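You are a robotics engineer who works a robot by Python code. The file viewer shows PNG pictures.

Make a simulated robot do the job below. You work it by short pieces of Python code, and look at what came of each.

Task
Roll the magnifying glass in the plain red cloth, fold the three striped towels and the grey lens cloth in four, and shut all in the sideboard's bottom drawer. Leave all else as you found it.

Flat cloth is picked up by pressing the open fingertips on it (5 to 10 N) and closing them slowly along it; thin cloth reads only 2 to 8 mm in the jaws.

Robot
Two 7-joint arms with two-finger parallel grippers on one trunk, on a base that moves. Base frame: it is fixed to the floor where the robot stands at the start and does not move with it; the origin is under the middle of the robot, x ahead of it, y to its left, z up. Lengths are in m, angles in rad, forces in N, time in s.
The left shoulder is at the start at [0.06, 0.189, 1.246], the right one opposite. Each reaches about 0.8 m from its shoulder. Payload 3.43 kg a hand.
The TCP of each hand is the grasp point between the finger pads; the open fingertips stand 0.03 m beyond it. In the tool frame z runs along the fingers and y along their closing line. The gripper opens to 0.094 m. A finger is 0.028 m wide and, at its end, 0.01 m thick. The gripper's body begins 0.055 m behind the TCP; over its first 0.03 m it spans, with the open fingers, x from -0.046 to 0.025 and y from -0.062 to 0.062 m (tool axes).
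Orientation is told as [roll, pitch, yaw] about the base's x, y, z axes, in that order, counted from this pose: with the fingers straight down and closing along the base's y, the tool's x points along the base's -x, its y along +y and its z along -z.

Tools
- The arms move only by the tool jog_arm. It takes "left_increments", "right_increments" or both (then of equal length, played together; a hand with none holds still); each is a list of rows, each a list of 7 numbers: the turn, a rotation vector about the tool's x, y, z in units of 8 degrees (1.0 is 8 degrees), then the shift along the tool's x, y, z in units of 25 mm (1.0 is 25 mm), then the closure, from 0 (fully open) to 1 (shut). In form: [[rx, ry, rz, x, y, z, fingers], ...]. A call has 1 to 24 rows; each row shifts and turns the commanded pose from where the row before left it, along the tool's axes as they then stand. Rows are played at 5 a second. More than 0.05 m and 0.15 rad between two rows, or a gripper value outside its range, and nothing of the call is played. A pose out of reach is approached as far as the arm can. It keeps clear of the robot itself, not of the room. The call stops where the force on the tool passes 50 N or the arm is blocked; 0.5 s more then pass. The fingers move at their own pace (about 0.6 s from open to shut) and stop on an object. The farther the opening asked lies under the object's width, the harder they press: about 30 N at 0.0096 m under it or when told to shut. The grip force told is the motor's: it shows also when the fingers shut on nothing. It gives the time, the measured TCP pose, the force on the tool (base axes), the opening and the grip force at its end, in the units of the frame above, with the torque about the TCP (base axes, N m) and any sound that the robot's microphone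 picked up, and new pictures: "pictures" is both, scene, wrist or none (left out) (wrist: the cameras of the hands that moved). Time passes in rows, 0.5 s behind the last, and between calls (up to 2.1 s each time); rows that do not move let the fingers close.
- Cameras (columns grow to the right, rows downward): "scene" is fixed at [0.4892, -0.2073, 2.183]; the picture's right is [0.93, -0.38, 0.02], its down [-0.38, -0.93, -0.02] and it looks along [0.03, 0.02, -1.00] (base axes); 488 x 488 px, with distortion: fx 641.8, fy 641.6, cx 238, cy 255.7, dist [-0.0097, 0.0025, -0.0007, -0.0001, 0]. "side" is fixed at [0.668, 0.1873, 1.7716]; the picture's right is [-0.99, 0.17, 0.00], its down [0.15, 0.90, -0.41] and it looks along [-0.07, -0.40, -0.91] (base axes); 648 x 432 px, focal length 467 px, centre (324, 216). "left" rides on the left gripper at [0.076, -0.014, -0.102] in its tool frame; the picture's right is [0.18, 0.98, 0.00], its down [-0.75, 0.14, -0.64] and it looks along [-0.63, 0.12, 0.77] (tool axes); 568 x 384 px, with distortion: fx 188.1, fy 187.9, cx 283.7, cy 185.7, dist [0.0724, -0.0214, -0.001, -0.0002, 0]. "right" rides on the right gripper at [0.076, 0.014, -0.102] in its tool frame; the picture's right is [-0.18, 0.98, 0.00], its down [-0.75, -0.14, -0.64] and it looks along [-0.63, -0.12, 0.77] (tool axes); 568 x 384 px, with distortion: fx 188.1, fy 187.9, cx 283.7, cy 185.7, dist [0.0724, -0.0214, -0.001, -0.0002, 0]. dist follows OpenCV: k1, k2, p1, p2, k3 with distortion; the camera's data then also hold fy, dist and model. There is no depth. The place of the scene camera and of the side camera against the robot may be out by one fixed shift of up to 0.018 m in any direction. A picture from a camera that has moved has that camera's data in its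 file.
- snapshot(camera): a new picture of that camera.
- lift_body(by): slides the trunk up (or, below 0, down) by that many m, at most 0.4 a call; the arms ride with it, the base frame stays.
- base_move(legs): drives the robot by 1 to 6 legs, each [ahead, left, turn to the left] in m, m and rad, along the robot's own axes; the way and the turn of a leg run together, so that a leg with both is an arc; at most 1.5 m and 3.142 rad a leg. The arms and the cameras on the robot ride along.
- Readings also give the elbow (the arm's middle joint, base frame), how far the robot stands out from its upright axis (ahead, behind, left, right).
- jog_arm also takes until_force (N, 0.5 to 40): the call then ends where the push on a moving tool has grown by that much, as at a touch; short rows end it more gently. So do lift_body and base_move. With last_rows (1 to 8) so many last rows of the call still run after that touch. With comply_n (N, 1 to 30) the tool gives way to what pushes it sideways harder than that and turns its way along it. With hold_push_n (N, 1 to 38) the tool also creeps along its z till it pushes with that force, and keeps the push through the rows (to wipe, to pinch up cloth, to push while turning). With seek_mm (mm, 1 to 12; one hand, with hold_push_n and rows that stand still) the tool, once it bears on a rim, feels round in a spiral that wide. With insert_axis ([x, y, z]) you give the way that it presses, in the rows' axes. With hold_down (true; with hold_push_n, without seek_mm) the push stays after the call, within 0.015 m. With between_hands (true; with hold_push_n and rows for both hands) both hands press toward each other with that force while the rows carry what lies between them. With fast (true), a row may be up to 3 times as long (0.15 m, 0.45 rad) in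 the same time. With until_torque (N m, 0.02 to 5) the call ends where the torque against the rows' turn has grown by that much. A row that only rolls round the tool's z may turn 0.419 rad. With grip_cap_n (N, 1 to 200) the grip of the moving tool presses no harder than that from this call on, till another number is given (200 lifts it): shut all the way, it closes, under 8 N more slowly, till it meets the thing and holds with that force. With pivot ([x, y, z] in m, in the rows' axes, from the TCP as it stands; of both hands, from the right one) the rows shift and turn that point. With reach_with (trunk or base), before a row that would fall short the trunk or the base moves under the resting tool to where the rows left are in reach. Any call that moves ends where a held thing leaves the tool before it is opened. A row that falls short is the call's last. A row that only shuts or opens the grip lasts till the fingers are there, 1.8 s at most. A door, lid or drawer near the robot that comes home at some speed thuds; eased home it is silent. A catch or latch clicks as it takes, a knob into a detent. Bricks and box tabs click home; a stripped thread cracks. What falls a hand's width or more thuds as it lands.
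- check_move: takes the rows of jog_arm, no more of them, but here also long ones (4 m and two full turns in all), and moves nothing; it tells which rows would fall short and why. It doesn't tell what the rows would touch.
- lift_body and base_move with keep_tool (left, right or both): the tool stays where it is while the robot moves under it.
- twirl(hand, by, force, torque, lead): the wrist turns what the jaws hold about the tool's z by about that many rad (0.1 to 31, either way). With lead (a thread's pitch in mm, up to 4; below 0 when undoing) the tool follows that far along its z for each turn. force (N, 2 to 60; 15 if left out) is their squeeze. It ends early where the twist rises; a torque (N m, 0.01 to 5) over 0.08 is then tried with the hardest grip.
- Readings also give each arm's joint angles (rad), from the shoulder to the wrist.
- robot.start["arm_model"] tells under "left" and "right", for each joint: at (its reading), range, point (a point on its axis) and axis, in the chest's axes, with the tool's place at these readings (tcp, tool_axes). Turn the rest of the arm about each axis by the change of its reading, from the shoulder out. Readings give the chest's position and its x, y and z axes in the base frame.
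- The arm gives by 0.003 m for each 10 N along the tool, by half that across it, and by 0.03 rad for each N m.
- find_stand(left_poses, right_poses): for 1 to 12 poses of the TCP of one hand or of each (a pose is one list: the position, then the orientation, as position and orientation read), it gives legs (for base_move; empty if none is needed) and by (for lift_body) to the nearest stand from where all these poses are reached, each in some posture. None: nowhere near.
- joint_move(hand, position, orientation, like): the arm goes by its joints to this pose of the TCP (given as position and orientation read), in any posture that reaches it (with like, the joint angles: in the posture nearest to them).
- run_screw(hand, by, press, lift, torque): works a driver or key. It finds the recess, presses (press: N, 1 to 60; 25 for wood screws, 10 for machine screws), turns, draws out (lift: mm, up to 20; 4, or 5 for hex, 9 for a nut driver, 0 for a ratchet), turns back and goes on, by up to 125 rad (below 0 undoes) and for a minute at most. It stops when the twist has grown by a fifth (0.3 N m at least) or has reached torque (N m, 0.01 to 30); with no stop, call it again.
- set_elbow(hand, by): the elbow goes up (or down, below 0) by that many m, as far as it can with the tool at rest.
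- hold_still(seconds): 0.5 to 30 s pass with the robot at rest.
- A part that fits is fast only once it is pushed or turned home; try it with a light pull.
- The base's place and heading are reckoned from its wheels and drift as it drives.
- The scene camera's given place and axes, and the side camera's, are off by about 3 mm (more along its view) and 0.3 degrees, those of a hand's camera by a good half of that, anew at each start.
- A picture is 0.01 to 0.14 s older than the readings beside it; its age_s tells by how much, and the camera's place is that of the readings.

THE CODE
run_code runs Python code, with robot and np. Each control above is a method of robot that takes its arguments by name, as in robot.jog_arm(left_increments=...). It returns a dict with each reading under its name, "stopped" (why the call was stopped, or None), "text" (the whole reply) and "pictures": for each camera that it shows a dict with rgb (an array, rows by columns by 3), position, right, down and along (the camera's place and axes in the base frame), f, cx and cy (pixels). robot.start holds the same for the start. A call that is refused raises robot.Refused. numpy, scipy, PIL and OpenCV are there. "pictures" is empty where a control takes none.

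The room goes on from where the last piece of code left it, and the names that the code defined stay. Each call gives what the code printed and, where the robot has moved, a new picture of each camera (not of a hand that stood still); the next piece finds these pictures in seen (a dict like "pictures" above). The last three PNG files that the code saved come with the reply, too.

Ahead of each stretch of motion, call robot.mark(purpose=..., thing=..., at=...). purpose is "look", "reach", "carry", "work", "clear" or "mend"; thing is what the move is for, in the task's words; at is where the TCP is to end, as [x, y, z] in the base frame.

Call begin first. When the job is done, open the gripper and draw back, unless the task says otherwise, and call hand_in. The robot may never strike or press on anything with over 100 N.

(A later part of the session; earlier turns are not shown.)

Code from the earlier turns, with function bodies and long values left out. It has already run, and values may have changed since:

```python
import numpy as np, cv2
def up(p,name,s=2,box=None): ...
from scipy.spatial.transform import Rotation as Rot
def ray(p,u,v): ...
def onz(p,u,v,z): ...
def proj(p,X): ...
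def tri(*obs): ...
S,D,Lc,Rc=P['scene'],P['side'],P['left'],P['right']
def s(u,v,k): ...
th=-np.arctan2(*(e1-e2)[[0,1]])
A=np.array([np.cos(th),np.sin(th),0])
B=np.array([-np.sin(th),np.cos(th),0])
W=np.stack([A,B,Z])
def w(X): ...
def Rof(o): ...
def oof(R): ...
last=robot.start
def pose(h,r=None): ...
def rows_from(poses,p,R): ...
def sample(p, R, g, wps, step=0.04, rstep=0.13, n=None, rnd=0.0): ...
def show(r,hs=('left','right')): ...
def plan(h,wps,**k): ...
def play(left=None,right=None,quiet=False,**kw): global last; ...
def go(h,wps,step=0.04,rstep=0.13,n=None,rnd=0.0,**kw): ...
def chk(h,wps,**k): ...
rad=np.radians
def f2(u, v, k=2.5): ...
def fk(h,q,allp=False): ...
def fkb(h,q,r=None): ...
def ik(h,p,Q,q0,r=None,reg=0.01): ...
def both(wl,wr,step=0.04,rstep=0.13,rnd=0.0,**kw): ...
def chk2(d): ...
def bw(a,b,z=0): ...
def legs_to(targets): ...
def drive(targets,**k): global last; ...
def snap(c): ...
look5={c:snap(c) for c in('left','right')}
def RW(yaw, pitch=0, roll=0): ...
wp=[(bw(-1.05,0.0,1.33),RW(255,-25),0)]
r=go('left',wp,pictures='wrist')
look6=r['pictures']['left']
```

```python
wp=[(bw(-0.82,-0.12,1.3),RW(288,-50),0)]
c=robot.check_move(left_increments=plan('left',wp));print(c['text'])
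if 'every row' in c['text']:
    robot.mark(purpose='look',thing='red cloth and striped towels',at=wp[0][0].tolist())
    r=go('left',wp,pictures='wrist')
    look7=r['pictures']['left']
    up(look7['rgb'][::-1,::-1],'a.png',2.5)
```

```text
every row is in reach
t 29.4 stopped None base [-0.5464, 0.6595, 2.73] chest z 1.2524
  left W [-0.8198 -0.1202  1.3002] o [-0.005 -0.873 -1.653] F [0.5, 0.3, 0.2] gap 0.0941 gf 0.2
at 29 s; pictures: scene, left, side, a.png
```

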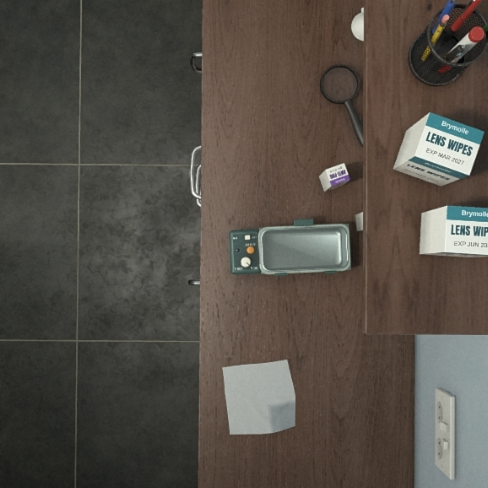

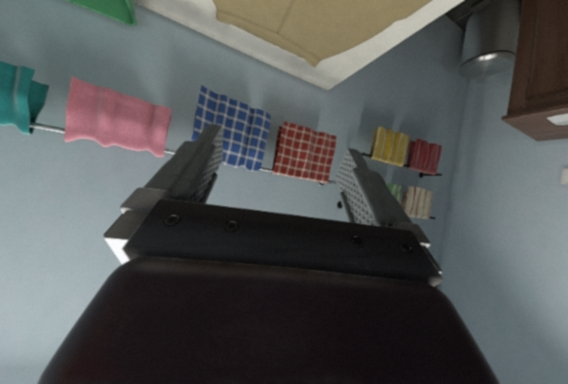

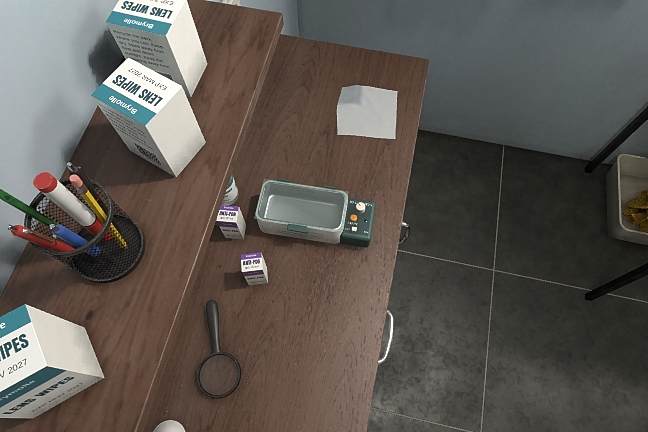

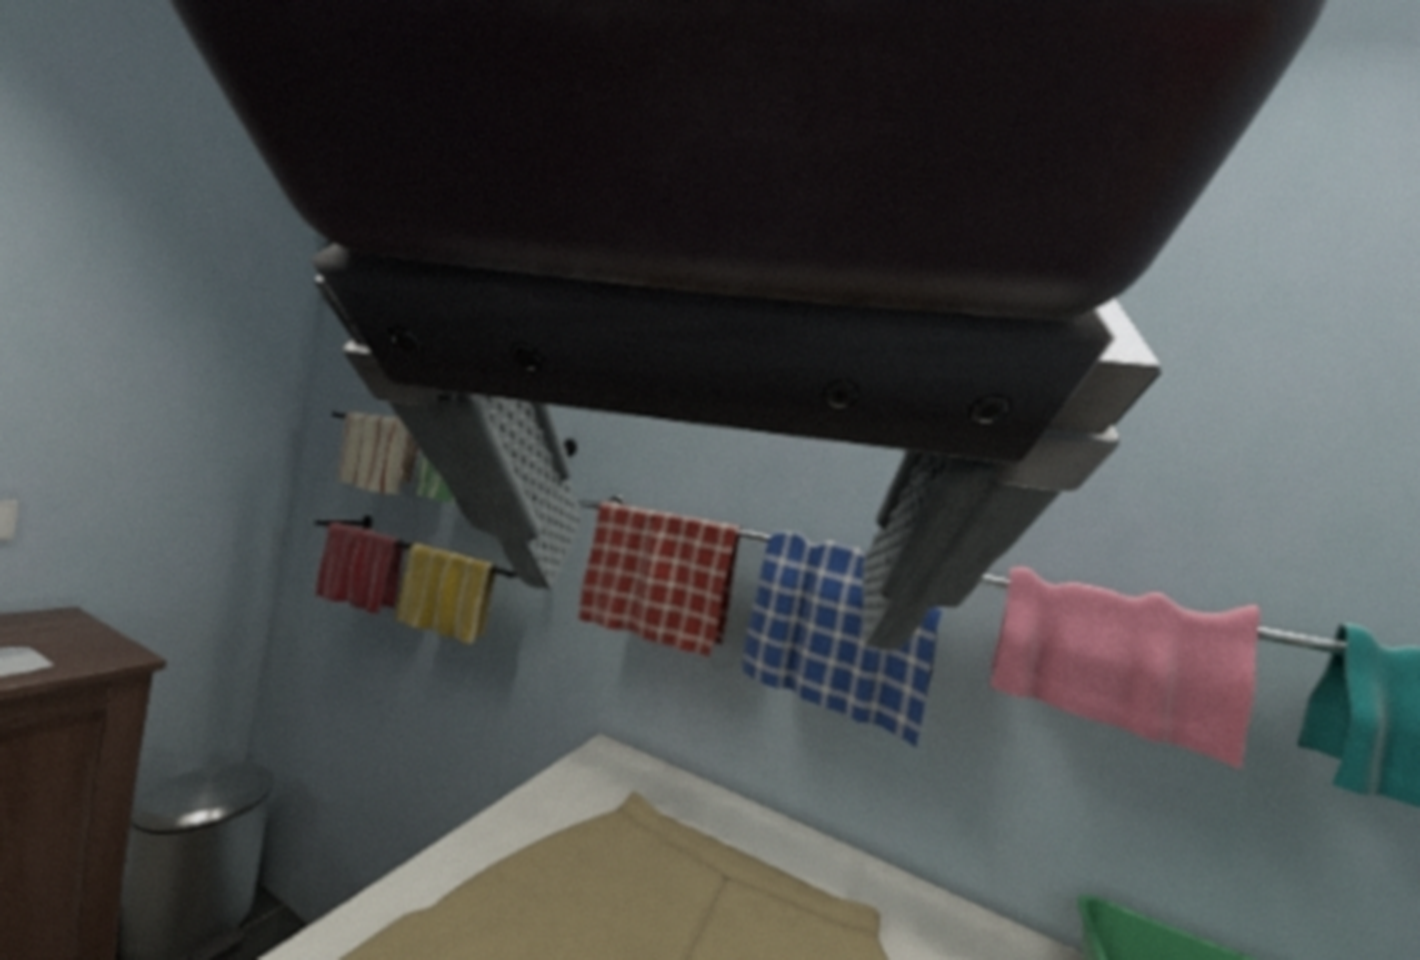

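```python
up(look7['rgb'][::-1,::-1],'a.png',9,(115,150,245,270))
for a,b in [((128,398),(0,0)),((55,216),(570,447)),((188,297),(617,499)),((52,508),(473,643)),((207,450),(582,620)),((307,546),(600,735))]:
    if b!=(0,0):
        X,e=tri((look6,*f2(*a)),(look7,*f2(*b)));print(w(X),e)
def onb(p,u,v,b):
    o,r=ray(p,u,v);return o+r*(b-B@o)/(B@r)
def ona(p,u,v,a):
    o,r=ray(p,u,v);return o+r*(a-A@o)/(A@r)
for uv in [(333,414),(316,522),(333,525),(318,597),(400,543),(414,545),(398,622),(490,562),(473,643),(345,413),(341,482)]:
    print(uv,w(onb(look7,*f2(*uv),-0.76)))
print(w(onz(look7,*f2(165,663),0.84)),w(onz(look7,*f2(78,608),0.84)))
```

```text
[-0.0594 -0.9218  1.365 ] [0.0013, 0.0013]
[-0.2662 -0.8568  1.2604] [0.0007, 0.0007]
[-0.1419 -0.6511  0.9659] [0.003, 0.003]
[-0.3579 -0.6769  1.0568] [0.0049, 0.0049]
[-0.3393 -0.8191  0.7918] [0.0039, 0.0039]
(333, 414) [ 0.5953 -0.76    1.3655]
(316, 522) [ 0.6018 -0.76    1.0736]
(333, 525) [ 0.5282 -0.76    1.0772]
(318, 597) [ 0.5439 -0.76    0.8843]
(400, 543) [ 0.2628 -0.76    1.0754]
(414, 545) [ 0.2134 -0.76    1.0792]
(398, 622) [ 0.2266 -0.76    0.8928]
(490, 562) [-0.0327 -0.76    1.0848]
(473, 643) [-0.0203 -0.76    0.9051]
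(345, 413) [ 0.545  -0.76    1.3717]
(341, 482) [ 0.5215 -0.76    1.1916]
[ 0.3937 -0.4497  0.84  ] [ 0.8471 -0.4556  0.84  ]
at 29 s; pictures: a.png
```

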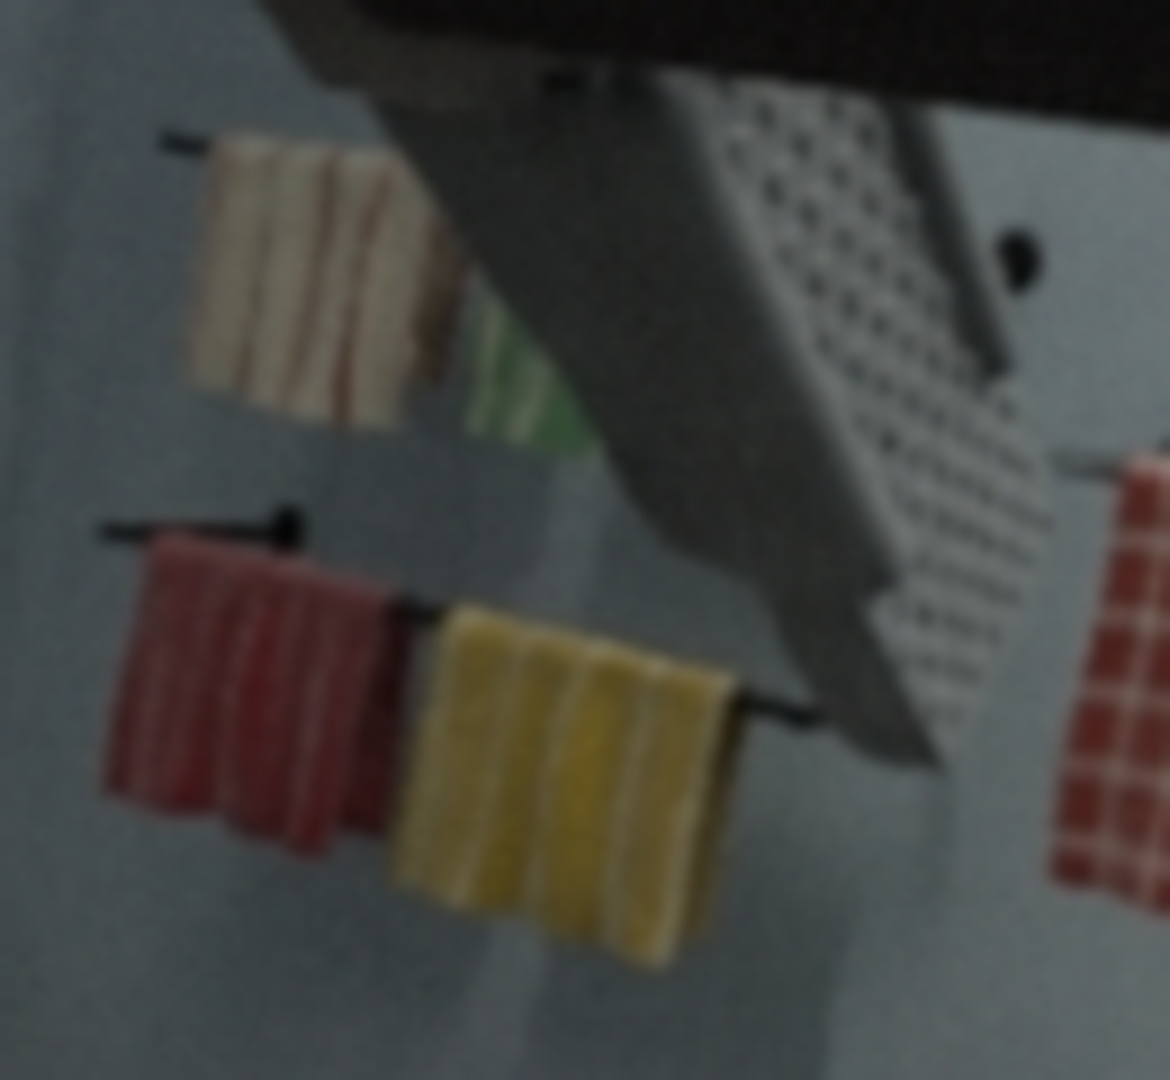

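```python
def rb(x,y,z):
    bx,by,h=last['robot x, y, heading'];return np.array([bx+x*np.cos(h)-y*np.sin(h),by+x*np.sin(h)+y*np.cos(h),z])
def Rrb(yaw=0,pitch=0,roll=0): return Rof([rad(roll),rad(pitch),rad(yaw)+last['robot x, y, heading'][2]])
wp=[(rb(0.36,0.42,1.3),Rrb(50,-47),0),(rb(0.42,0.16,1.3),Rrb(0,-45),0)]
chk('left',wp,rnd=0.1)
robot.mark(purpose='reach',thing='red cloth',at=bw(0.2,-0.25,1.3).tolist())
r=go('left',wp,rnd=0.1,step=0.047,rstep=0.145)
r=drive([(0.0,0.2,th-np.pi/2)])
look8={c:snap(c) for c in('left','right')}
up(look8['left']['rgb'][::-1,::-1],'a.png',2.5);up(look8['right']['rgb'][::-1,::-1],'b.png',2.5)
```

```text
every row is in reach
t 33.3 stopped None base [-0.5464, 0.6595, 2.73] chest z 1.2462
  left W [-1.183   0.2424  1.2973] o [ 0.006 -0.782  2.728] F [0.3, -0.6, 2.0] gap 0.0941 gf 0.0
[[-0.4481  0.7488  1.5846]]
t 38.1 stopped None base [0.0886, 0.1878, -1.96] chest z 1.2461
  left W [ 0.1752 -0.219   1.2973] o [ 0.007 -0.782 -1.965] F [0.5, 0.3, 1.5] gap 0.0941 gf 0.0
  right W [-0.184  -0.2176  1.2995] o [ 0.004 -0.786 -1.969] F [-1.2, 0.0, 1.0] gap 0.0941 gf 0.2
  ! cut short: leg 1
base W [0.0089 0.2075] -1.5622509210009516
at 38 s; pictures: scene, right, left, side, a.png, b.png
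```

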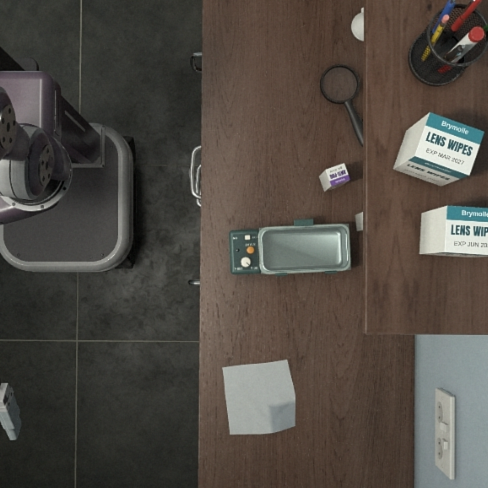

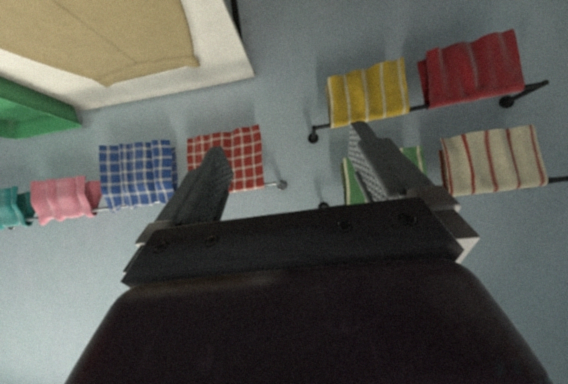

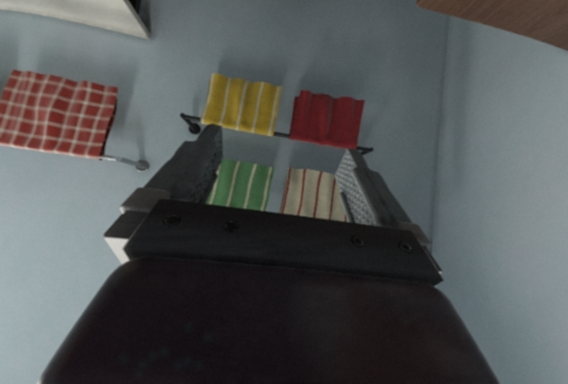

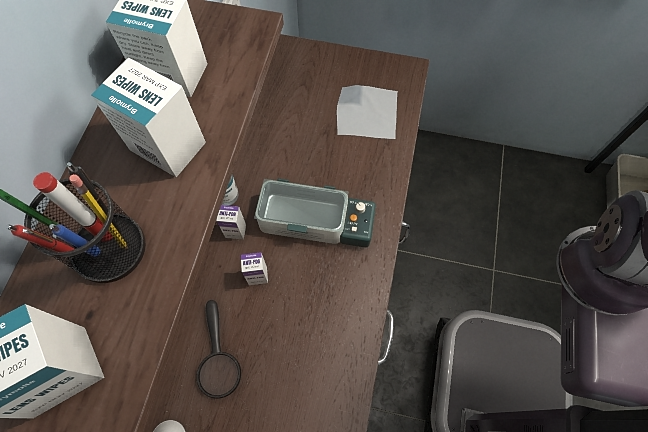

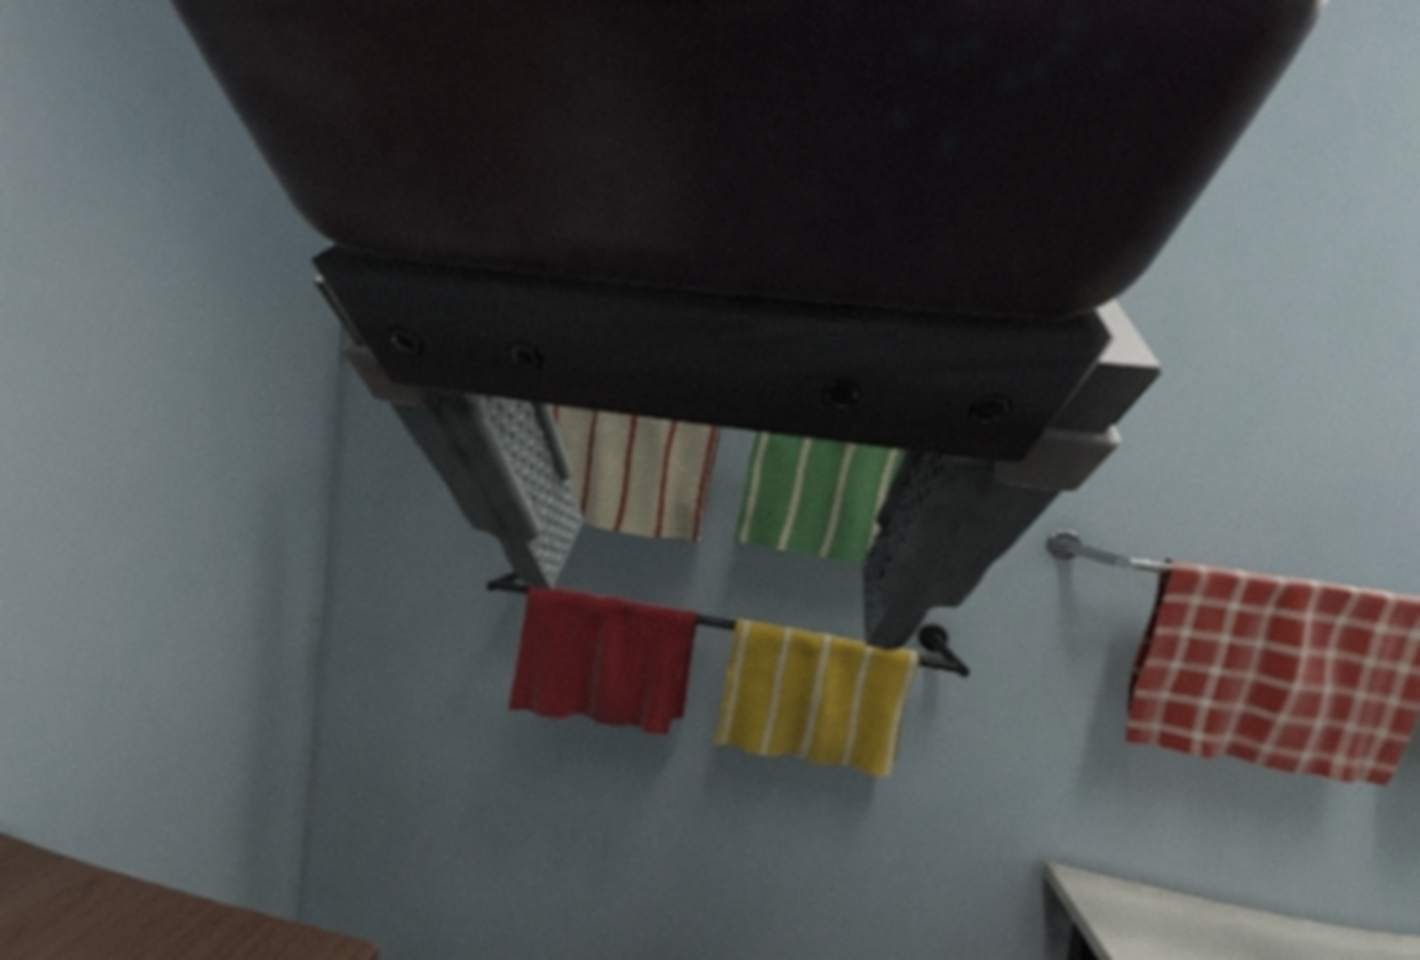

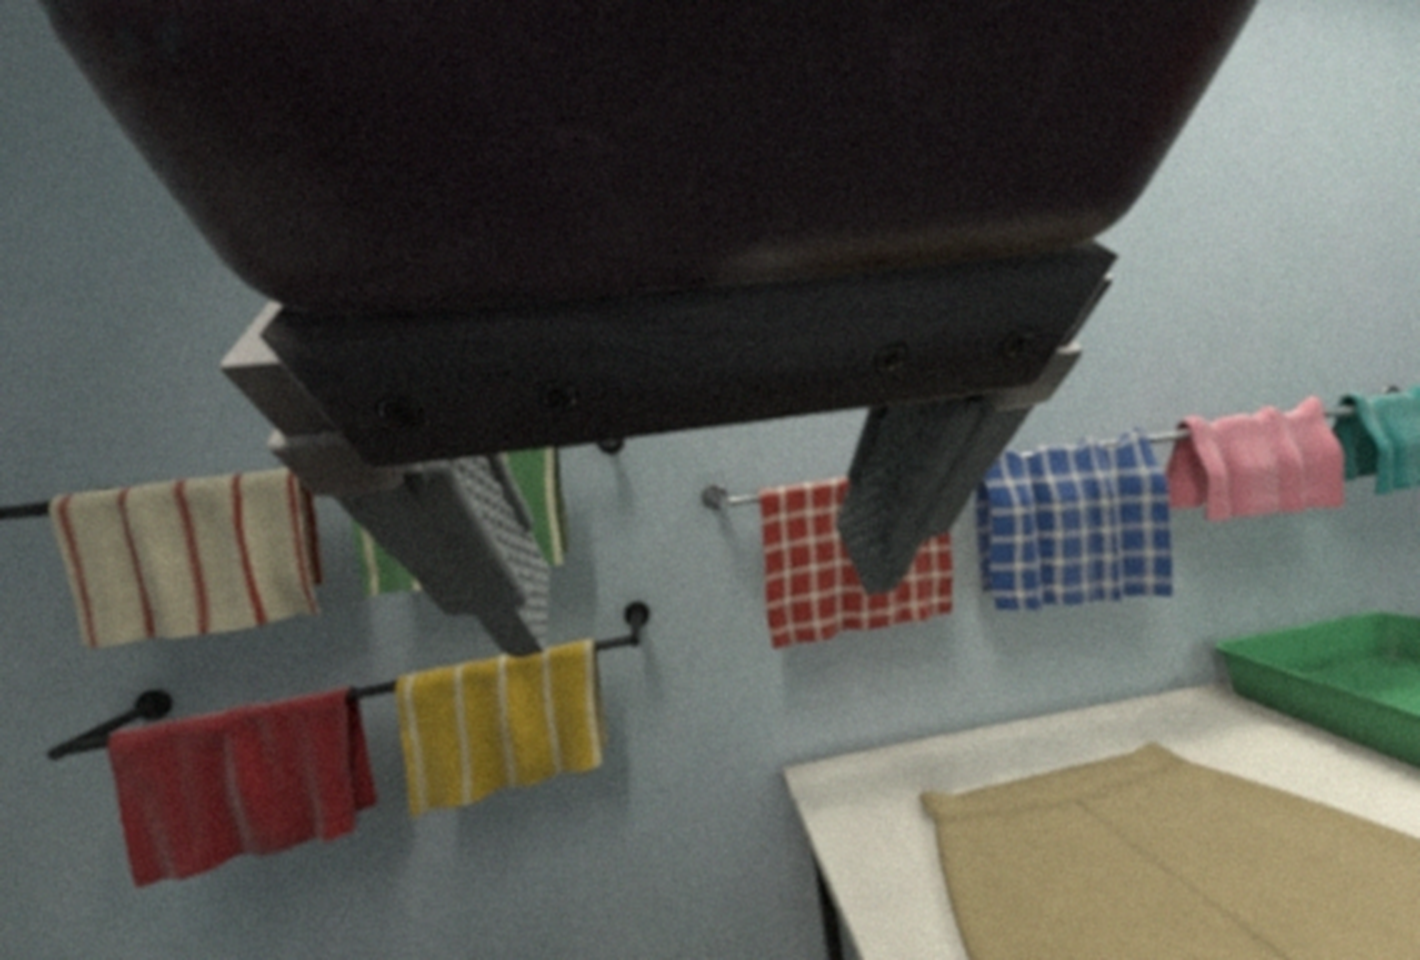

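```python
Lp,Rp=look8['left'],look8['right']
for nm,a,b in [('bar end L',(488,586),(50,754)),('bar end R',(968,672),(640,641)),('rose R',(934,637),(637,613)),('red TL',(529,588),(110,734)),('red TR',(696,613),(350,690)),('red BL',(510,709),(136,885)),('red BR',(668,733),(353,832)),('red BR back',(683,716),(376,804)),
  ('yel TL',(738,620),(397,678)),('yel TR',(918,651),(592,641)),('yel BL',(716,743),(413,816)),('yel BR',(890,777),(602,767)),('beige BR',(699,542),(319,612)),('green BL',(738,542),(369,596)),('table',(1046,863),(782,769))]:
    X,e=tri((Lp,*f2(*a)),(Rp,*f2(*b)));print(nm,w(X),e)
for uv in [(52,498),(86,647),(295,470),(320,582),(556,450),(565,563)]: print(uv,w(onb(Rp,*f2(*uv),-0.73)))
print('sideboard corner',w(onz(Lp,*f2(378,945),0.835)),w(onz(Lp,*f2(0,832),0.835)))
up(Rp['rgb'][::-1,::-1],'a.png',6,(0,160,200,384))
up(Lp['rgb'][::-1,::-1],'b.png',6,(185,150,400,330))
```

```text
bar end L [ 0.5475 -0.7298  1.0719] [0.0019, 0.0019]
bar end R [-0.1239 -0.7397  1.0665] [0.0017, 0.0017]
rose R [-0.1176 -0.8507  1.069 ] [0.0008, 0.0008]
red TL [ 0.4861 -0.7327  1.0797] [0.0001, 0.0001]
red TR [ 0.2391 -0.7429  1.0767] [0.0029, 0.0029]
red BL [ 0.4923 -0.7254  0.8972] [0.0014, 0.0014]
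red BR [ 0.2557 -0.7283  0.9033] [0.0033, 0.0033]
red BR back [ 0.2405 -0.7533  0.9169] [0.0034, 0.0034]
yel TL [ 0.1782 -0.7309  1.0831] [0.0014, 0.0014]
yel TR [-0.0605 -0.7385  1.0809] [0.0029, 0.0029]
yel BL [ 0.1864 -0.728   0.9045] [0.0024, 0.0024]
yel BR [-0.0493 -0.7362  0.9054] [0.0026, 0.0026]
beige BR [ 0.2454 -0.7272  1.1838] [0.0014, 0.0014]
green BL [ 0.1924 -0.7323  1.1915] [0.0008, 0.0008]
table [-0.322  -0.8545  0.7561] [0.0007, 0.0007]
(52, 498) [ 0.4797 -0.73    1.3577]
(86, 647) [ 0.4845 -0.73    1.1863]
(295, 470) [ 0.2397 -0.73    1.3555]
(320, 582) [ 0.2397 -0.73    1.2181]
(556, 450) [-0.0555 -0.73    1.3411]
(565, 563) [-0.0432 -0.73    1.192 ]
sideboard corner [ 0.4529 -0.4615  0.835 ] [ 0.8902 -0.4636  0.835 ]
at 38 s; pictures: a.png, b.png
```

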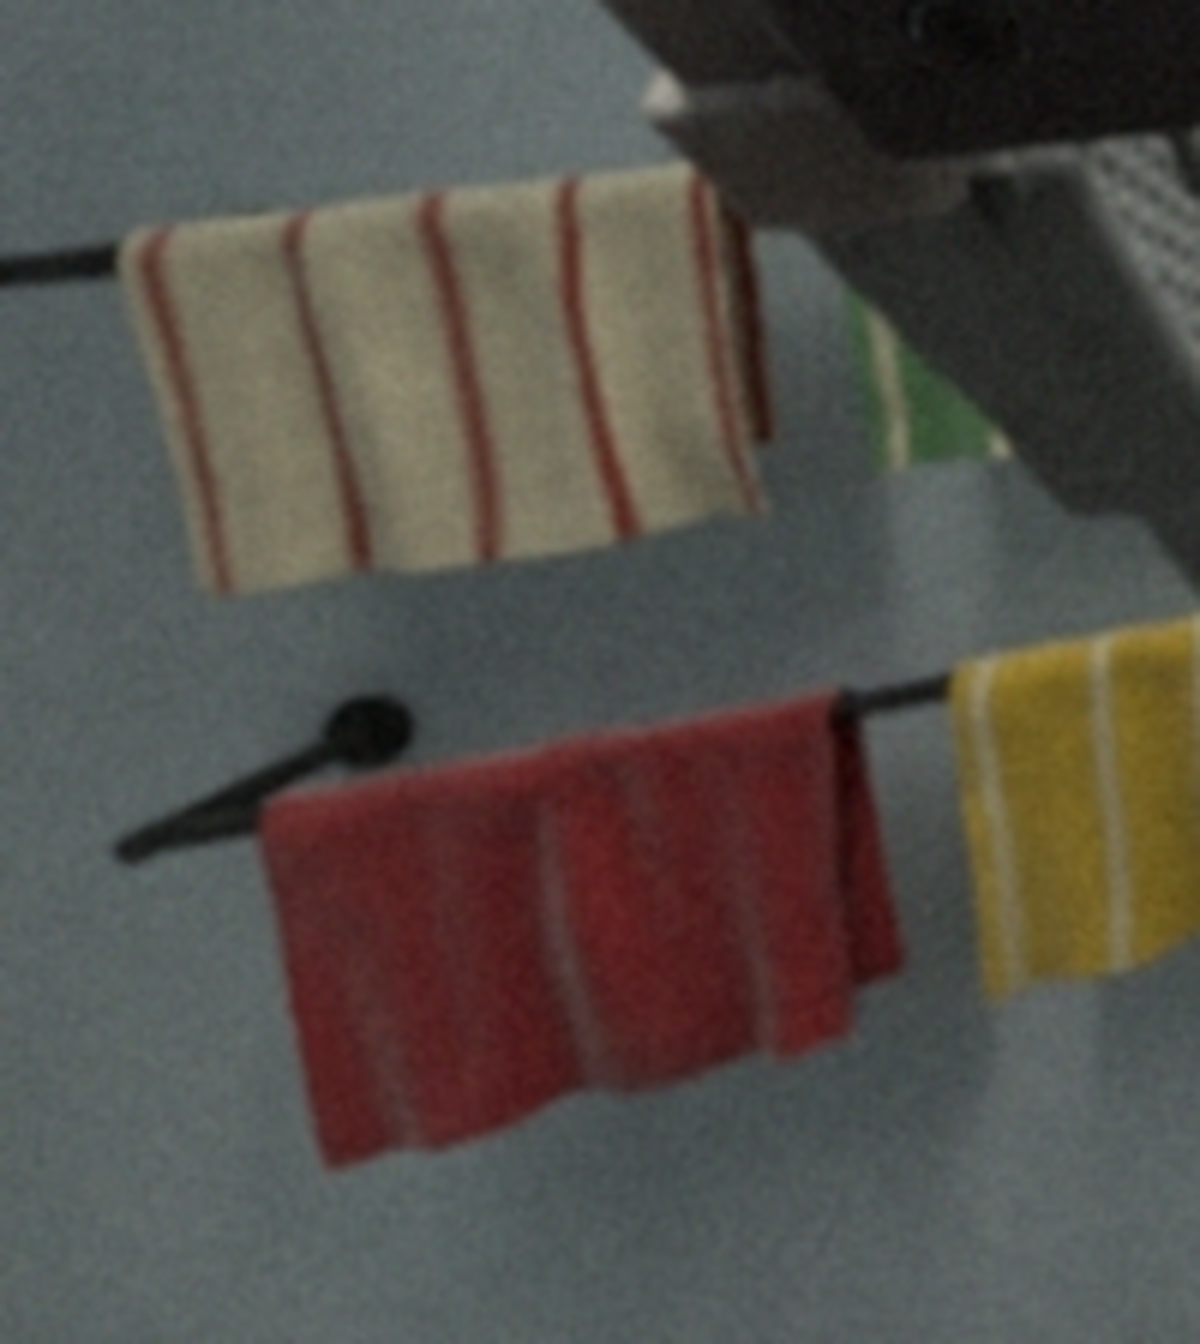

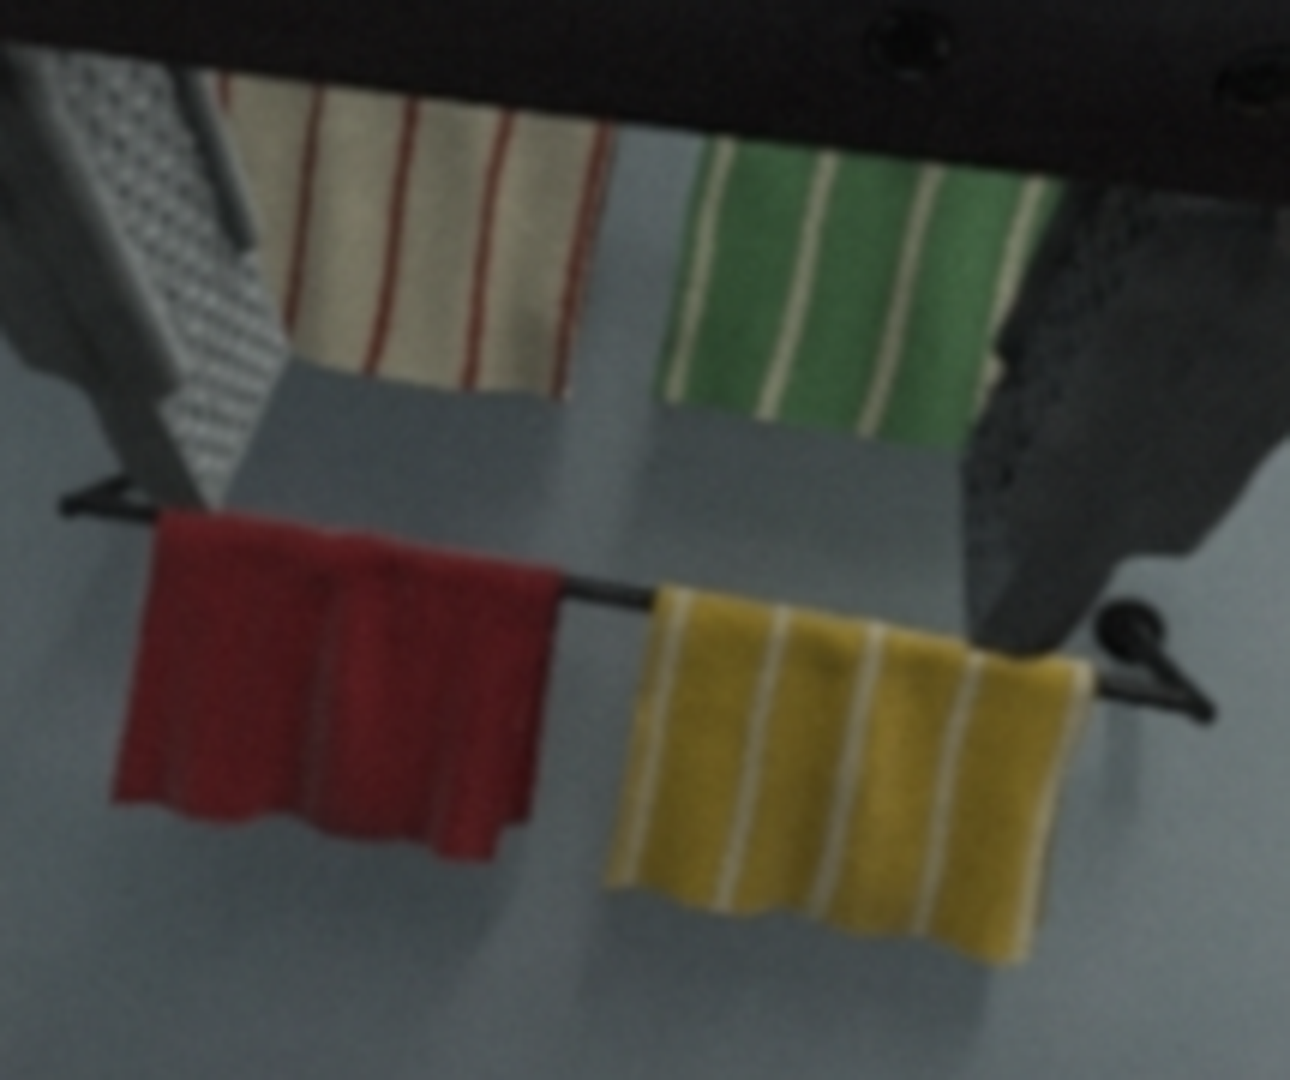

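```python
import time
Sn=snap('scene');Dn=snap('side')
up(Sn,'a.png',4,(0,60,220,460))
for uv in [(133,200),(65,271),(125,262)]:
    print(uv,w(onz(Sn,*uv,0.28)),w(onz(Sn,*uv,0.2)))
print(tri((Sn,121,257),(Dn,455,317)))
up(S,'b.png',6,(290,0,400,250));up(D,'c.png',5,(140,170,300,432))
print(last['stands out'])
```

```text
(133, 200) [0.2507 0.2073 0.28  ] [0.2389 0.2161 0.2   ]
(65, 271) [ 0.0531 -0.0051  0.28  ] [ 0.033  -0.0052  0.2   ]
(125, 262) [0.2295 0.0232 0.28  ] [0.2168 0.0243 0.2   ]
(array([ 0.2137, -0.048 ,  0.2969]), [0.0047, 0.0047])
[0.46, 0.25, 0.26, 0.26]
at 38 s; pictures: a.png, b.png, c.png
```

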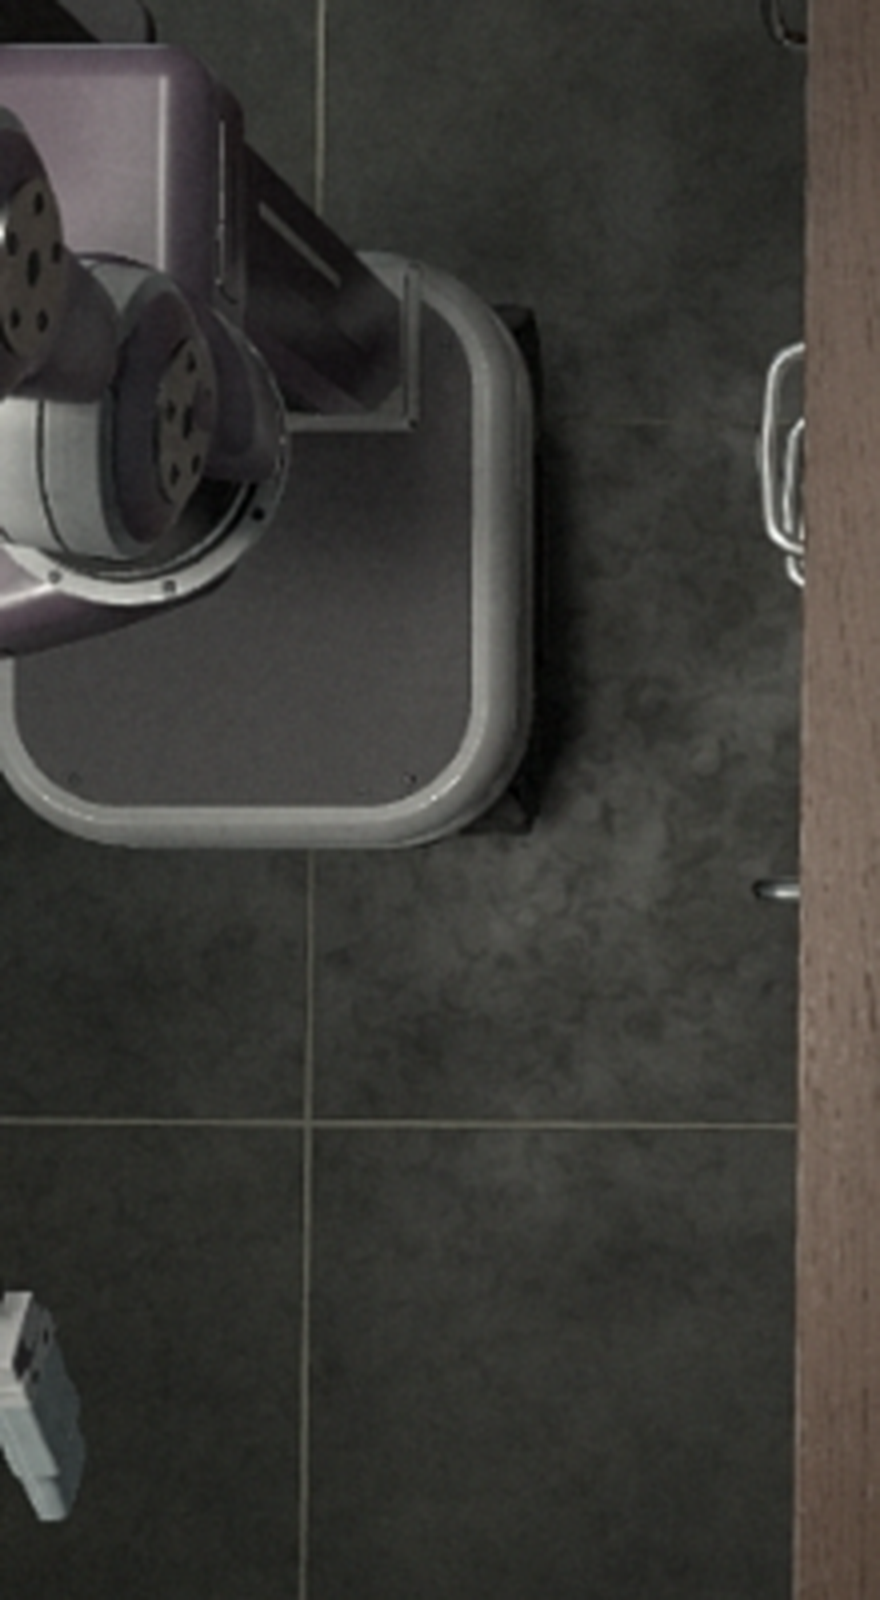

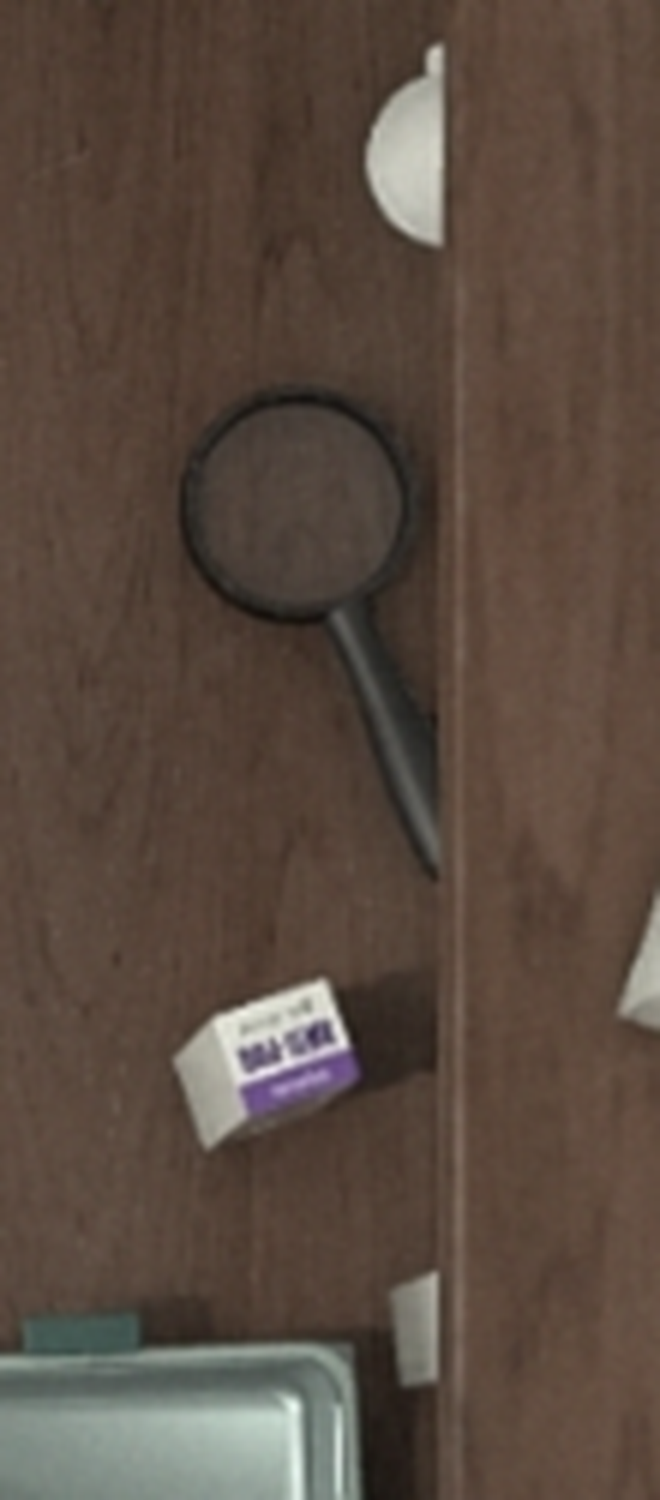

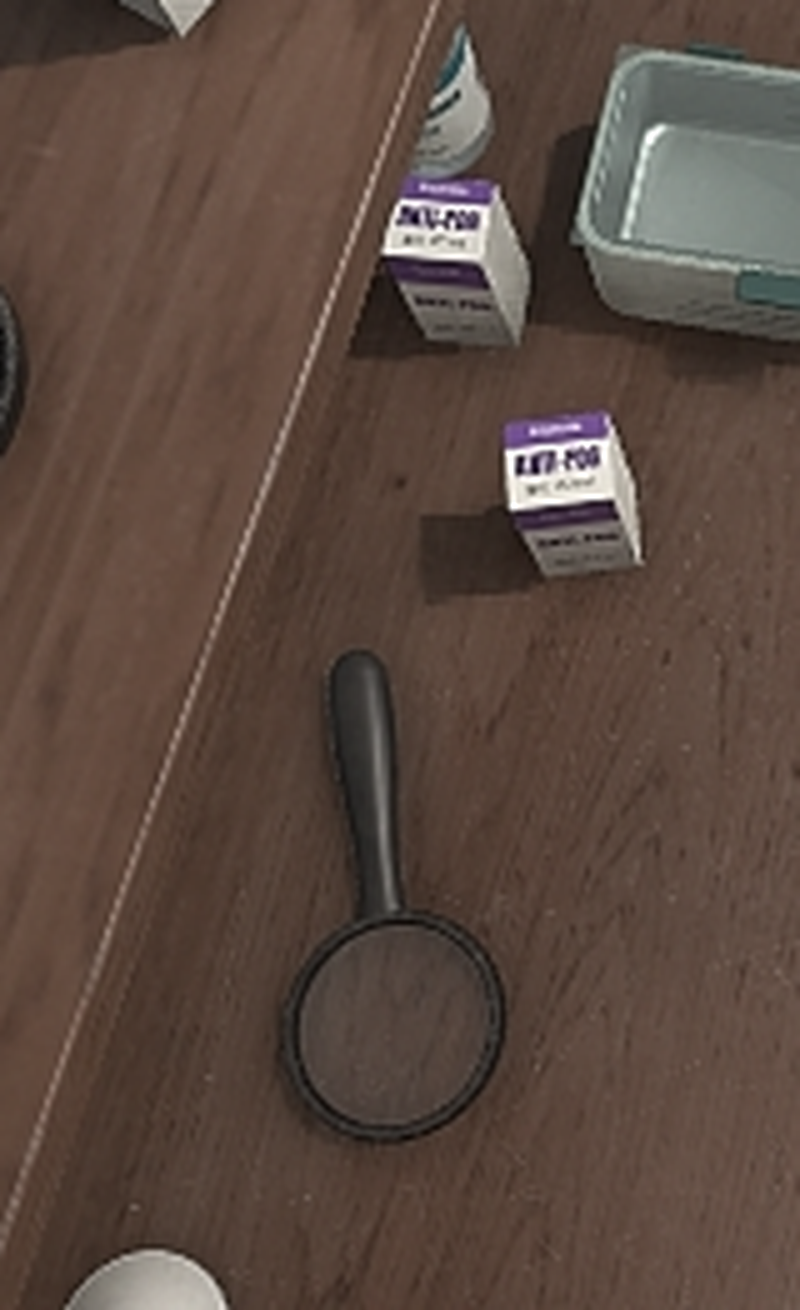

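```python
def cp(u,v,k,box): return ((u+.5)/k-.5+box[0],(v+.5)/k-.5+box[1])
for nm,uv,z in [('lens c',(393,1026),0.847),('lens l',(281,1030),.847),('lens r',(506,1020),.847),('lens tip',(395,1143),.847),('neck',(382,912),.847),('end',(358,648),.848),('hl',(330,720),.848),('hr',(395,720),.848),('nl',(361,900),.848),('nr',(402,900),.848),('box',(643,566),.838),('box',(544,577),.838),('box',(632,470),.838)]:
    print(nm,w(onz(D,*cp(*uv,5,(140,170)),z)))
print('box top',w(tri((S,*cp(325,979,6,(290,0))),(D,*cp(511,514,5,(140,170))))[0]))
print('box foot',w(tri((S,*cp(173,1057,6,(290,0))),(D,*cp(643,566,5,(140,170))))[0]))
print('cleaner',w(onz(S,*s(574,576,2.5),0.885)),w(onz(S,*s(877,675,2.5),0.91)),w(onz(S,*s(760,547,2.5),0.91)))
def fake(a,b,hd,z):
    h=rad(hd)+th;X=bw(a,b,z)
    return {'chest position':X,'chest axes':Rot.from_euler('z',h).as_matrix().T}
def boxd(P,lo,hi):
    return np.linalg.norm(np.maximum(0,np.maximum(np.array(lo)-P,P-np.array(hi))),axis=-1)
OB={'sb':([0.453,-0.462,0],[0.91,0.93,0.835]),'shelf':([0.708,-0.09,1.24],[0.91,0.9,1.27]),'wall':([-3,-2,0],[3,-0.853,3]),'wall2':([0.905,-2,0],[3,3,3]),'tab':([-1.5,-0.86,0.72],[-0.31,-0.19,0.76])}
def armpts(h,q,r):
    C=np.array(r['chest axes']).T;p,Q,J=fk(h,q,True);J=J@C.T+r['chest position'];p=C@p+r['chest position'];Q=C@Q
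    L=[];
    for i,j,rr in[(1,2,.075),(2,3,.07),(3,5,.055),(5,6,.045)]:
        for t in np.linspace(0,1,8):L.append((*(J[i]+(J[j]-J[i])*t),rr))
    for x in(-.026,.005):
        for y in(-.042,0,.042):
            for z in(-.075,-.1):L.append((*(p+Q@[x,y,z]),.02))
    L.append((*(p+Q@[.082,0,-.112]),.028))
    L=np.array(L);L[:,:3]=L[:,:3]@W.T;return L
def clear(h,q,r):
    L=armpts(h,q,r);return {k:round(float((boxd(L[:,:3],*v)-L[:,3]).min()),3) for k,v in OB.items()}
def Rzx(z,x):
    z=np.array(z,float);z/=np.linalg.norm(z);x=np.array(x,float);x=x-z*(x@z);x/=np.linalg.norm(x);return W.T@np.stack([x,np.cross(z,x),z],1)
def RA(yaw,el,side): # fingers toward yaw (deg, W), raised by el; camera to the left (+1) or right (-1)
    y,e=rad(yaw),rad(el);return Rzx([np.cos(y)*np.cos(e),np.sin(y)*np.cos(e),np.sin(e)],side*np.array([-np.sin(y),np.cos(y),0]))
for st in [(0.08,-0.12,-75,1.1),(0.08,-0.18,-65,1.1),(0.1,-0.15,-65,1.0),(0.1,-0.15,-65,1.25)]:
    r_=fake(*st);print(st)
    for h,a_,yaw,sd in[('left',0.468,-70,1),('left',0.468,-70,-1),('right',0.275,-80,-1)]:
        Q=RA(yaw,50,sd);p=bw(a_,-0.728,0.925)-0.03*Q[:,2]
        q,e1_,e2_=ik(h,p,Q,[0,0.6,0.5,1.2,0,-1.4,1.5*sd],r_);print('  ',h,sd,q,round(e1_,4),round(e2_,3),clear(h,q,r_))
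```

```text
lens c [0.7562 0.3956 0.847 ]
lens l [0.7967 0.4066 0.847 ]
lens r [0.7154 0.3839 0.847 ]
lens tip [0.7424 0.4346 0.847 ]
neck [0.7735 0.357  0.847 ]
end [0.8154 0.2616 0.848 ]
hl [0.8168 0.2916 0.848 ]
hr [0.7917 0.2858 0.848 ]
nl [0.7825 0.3547 0.848 ]
nr [0.7672 0.3511 0.848 ]
box [0.7152 0.2005 0.838 ]
box [0.7535 0.2143 0.838 ]
box [0.7311 0.1618 0.838 ]
box top [0.7565 0.2143 0.925 ]
box foot [0.7185 0.2011 0.8393]
cleaner [0.5353 0.082  0.885 ] [0.7771 0.004  0.91  ] [0.6831 0.1051 0.91  ]
(0.08, -0.12, -75, 1.1)
   left 1 [ 0.0305  2.2015 -0.205   0.3453  0.0358 -1.636  -1.6121] 0.0013 0.007 {'sb': 0.017, 'shelf': 0.378, 'wall': 0.131, 'wall2': 0.364, 'tab': 0.598}
   left -1 [ 0.0304  2.2014 -0.2046  0.3448  0.0359 -1.636   1.5292] 0.0013 0.007 {'sb': 0.017, 'shelf': 0.378, 'wall': 0.138, 'wall2': 0.405, 'tab': 0.598}
   right -1 [-0.4966  2.1993 -0.2124  0.3438  0.366  -1.6849 -1.9856] 0.0047 0.024 {'sb': 0.182, 'shelf': 0.698, 'wall': 0.143, 'wall2': 0.594, 'tab': 0.322}
(0.08, -0.18, -65, 1.1)
   left 1 [-0.1244  1.8624  0.1847  0.5121  0.0243 -1.8595 -1.5926] 0.0 0.0 {'sb': 0.023, 'shelf': 0.382, 'wall': 0.129, 'wall2': 0.363, 'tab': 0.604}
   left -1 [-0.1244  1.8588  0.1962  0.5013  0.0243 -1.8567  1.5488] 0.0 0.0 {'sb': 0.023, 'shelf': 0.382, 'wall': 0.137, 'wall2': 0.405, 'tab': 0.604}
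   right -1 [-0.4312  1.5899  0.7835  0.232   0.4671 -1.9871 -1.9353] 0.0 0.0 {'sb': 0.18, 'shelf': 0.667, 'wall': 0.139, 'wall2': 0.591, 'tab': 0.344}
(0.1, -0.15, -65, 1.0)
   left 1 [-0.1837  1.4156  0.4026  0.7486  0.0642 -1.8687 -1.626 ] 0.0 0.0 {'sb': 0.018, 'shelf': 0.39, 'wall': 0.129, 'wall2': 0.363, 'tab': 0.581}
   left -1 [-0.1837  1.4019  0.4452  0.708   0.064  -1.857   1.5146] 0.0 0.0 {'sb': 0.017, 'shelf': 0.389, 'wall': 0.136, 'wall2': 0.405, 'tab': 0.581}
   right -1 [-0.3451  1.0673  1.0707  0.4877  0.4137 -1.9871 -1.8831] 0.0 0.0 {'sb': 0.18, 'shelf': 0.66, 'wall': 0.139, 'wall2': 0.591, 'tab': 0.283}
(0.1, -0.15, -65, 1.25)
   left 1 [-0.1832  2.3838 -0.215   0.3427  0.0609 -1.5588 -1.6297] 0.0502 0.255 {'sb': 0.014, 'shelf': 0.334, 'wall': 0.183, 'wall2': 0.376, 'tab': 0.64}
   left -1 [-0.1833  2.3838 -0.2149  0.3426  0.061  -1.559   1.5118] 0.0501 0.254 {'sb': 0.014, 'shelf': 0.334, 'wall': 0.19, 'wall2': 0.419, 'tab': 0.638}
   right -1 [-0.3514  2.4597 -0.2149  0.3431  0.4031 -1.7976 -1.9052] 0.0307 0.157 {'sb': 0.193, 'shelf': 0.663, 'wall': 0.163, 'wall2': 0.611, 'tab': 0.404}
at 38 s; pictures: none, as the robot has not moved
```

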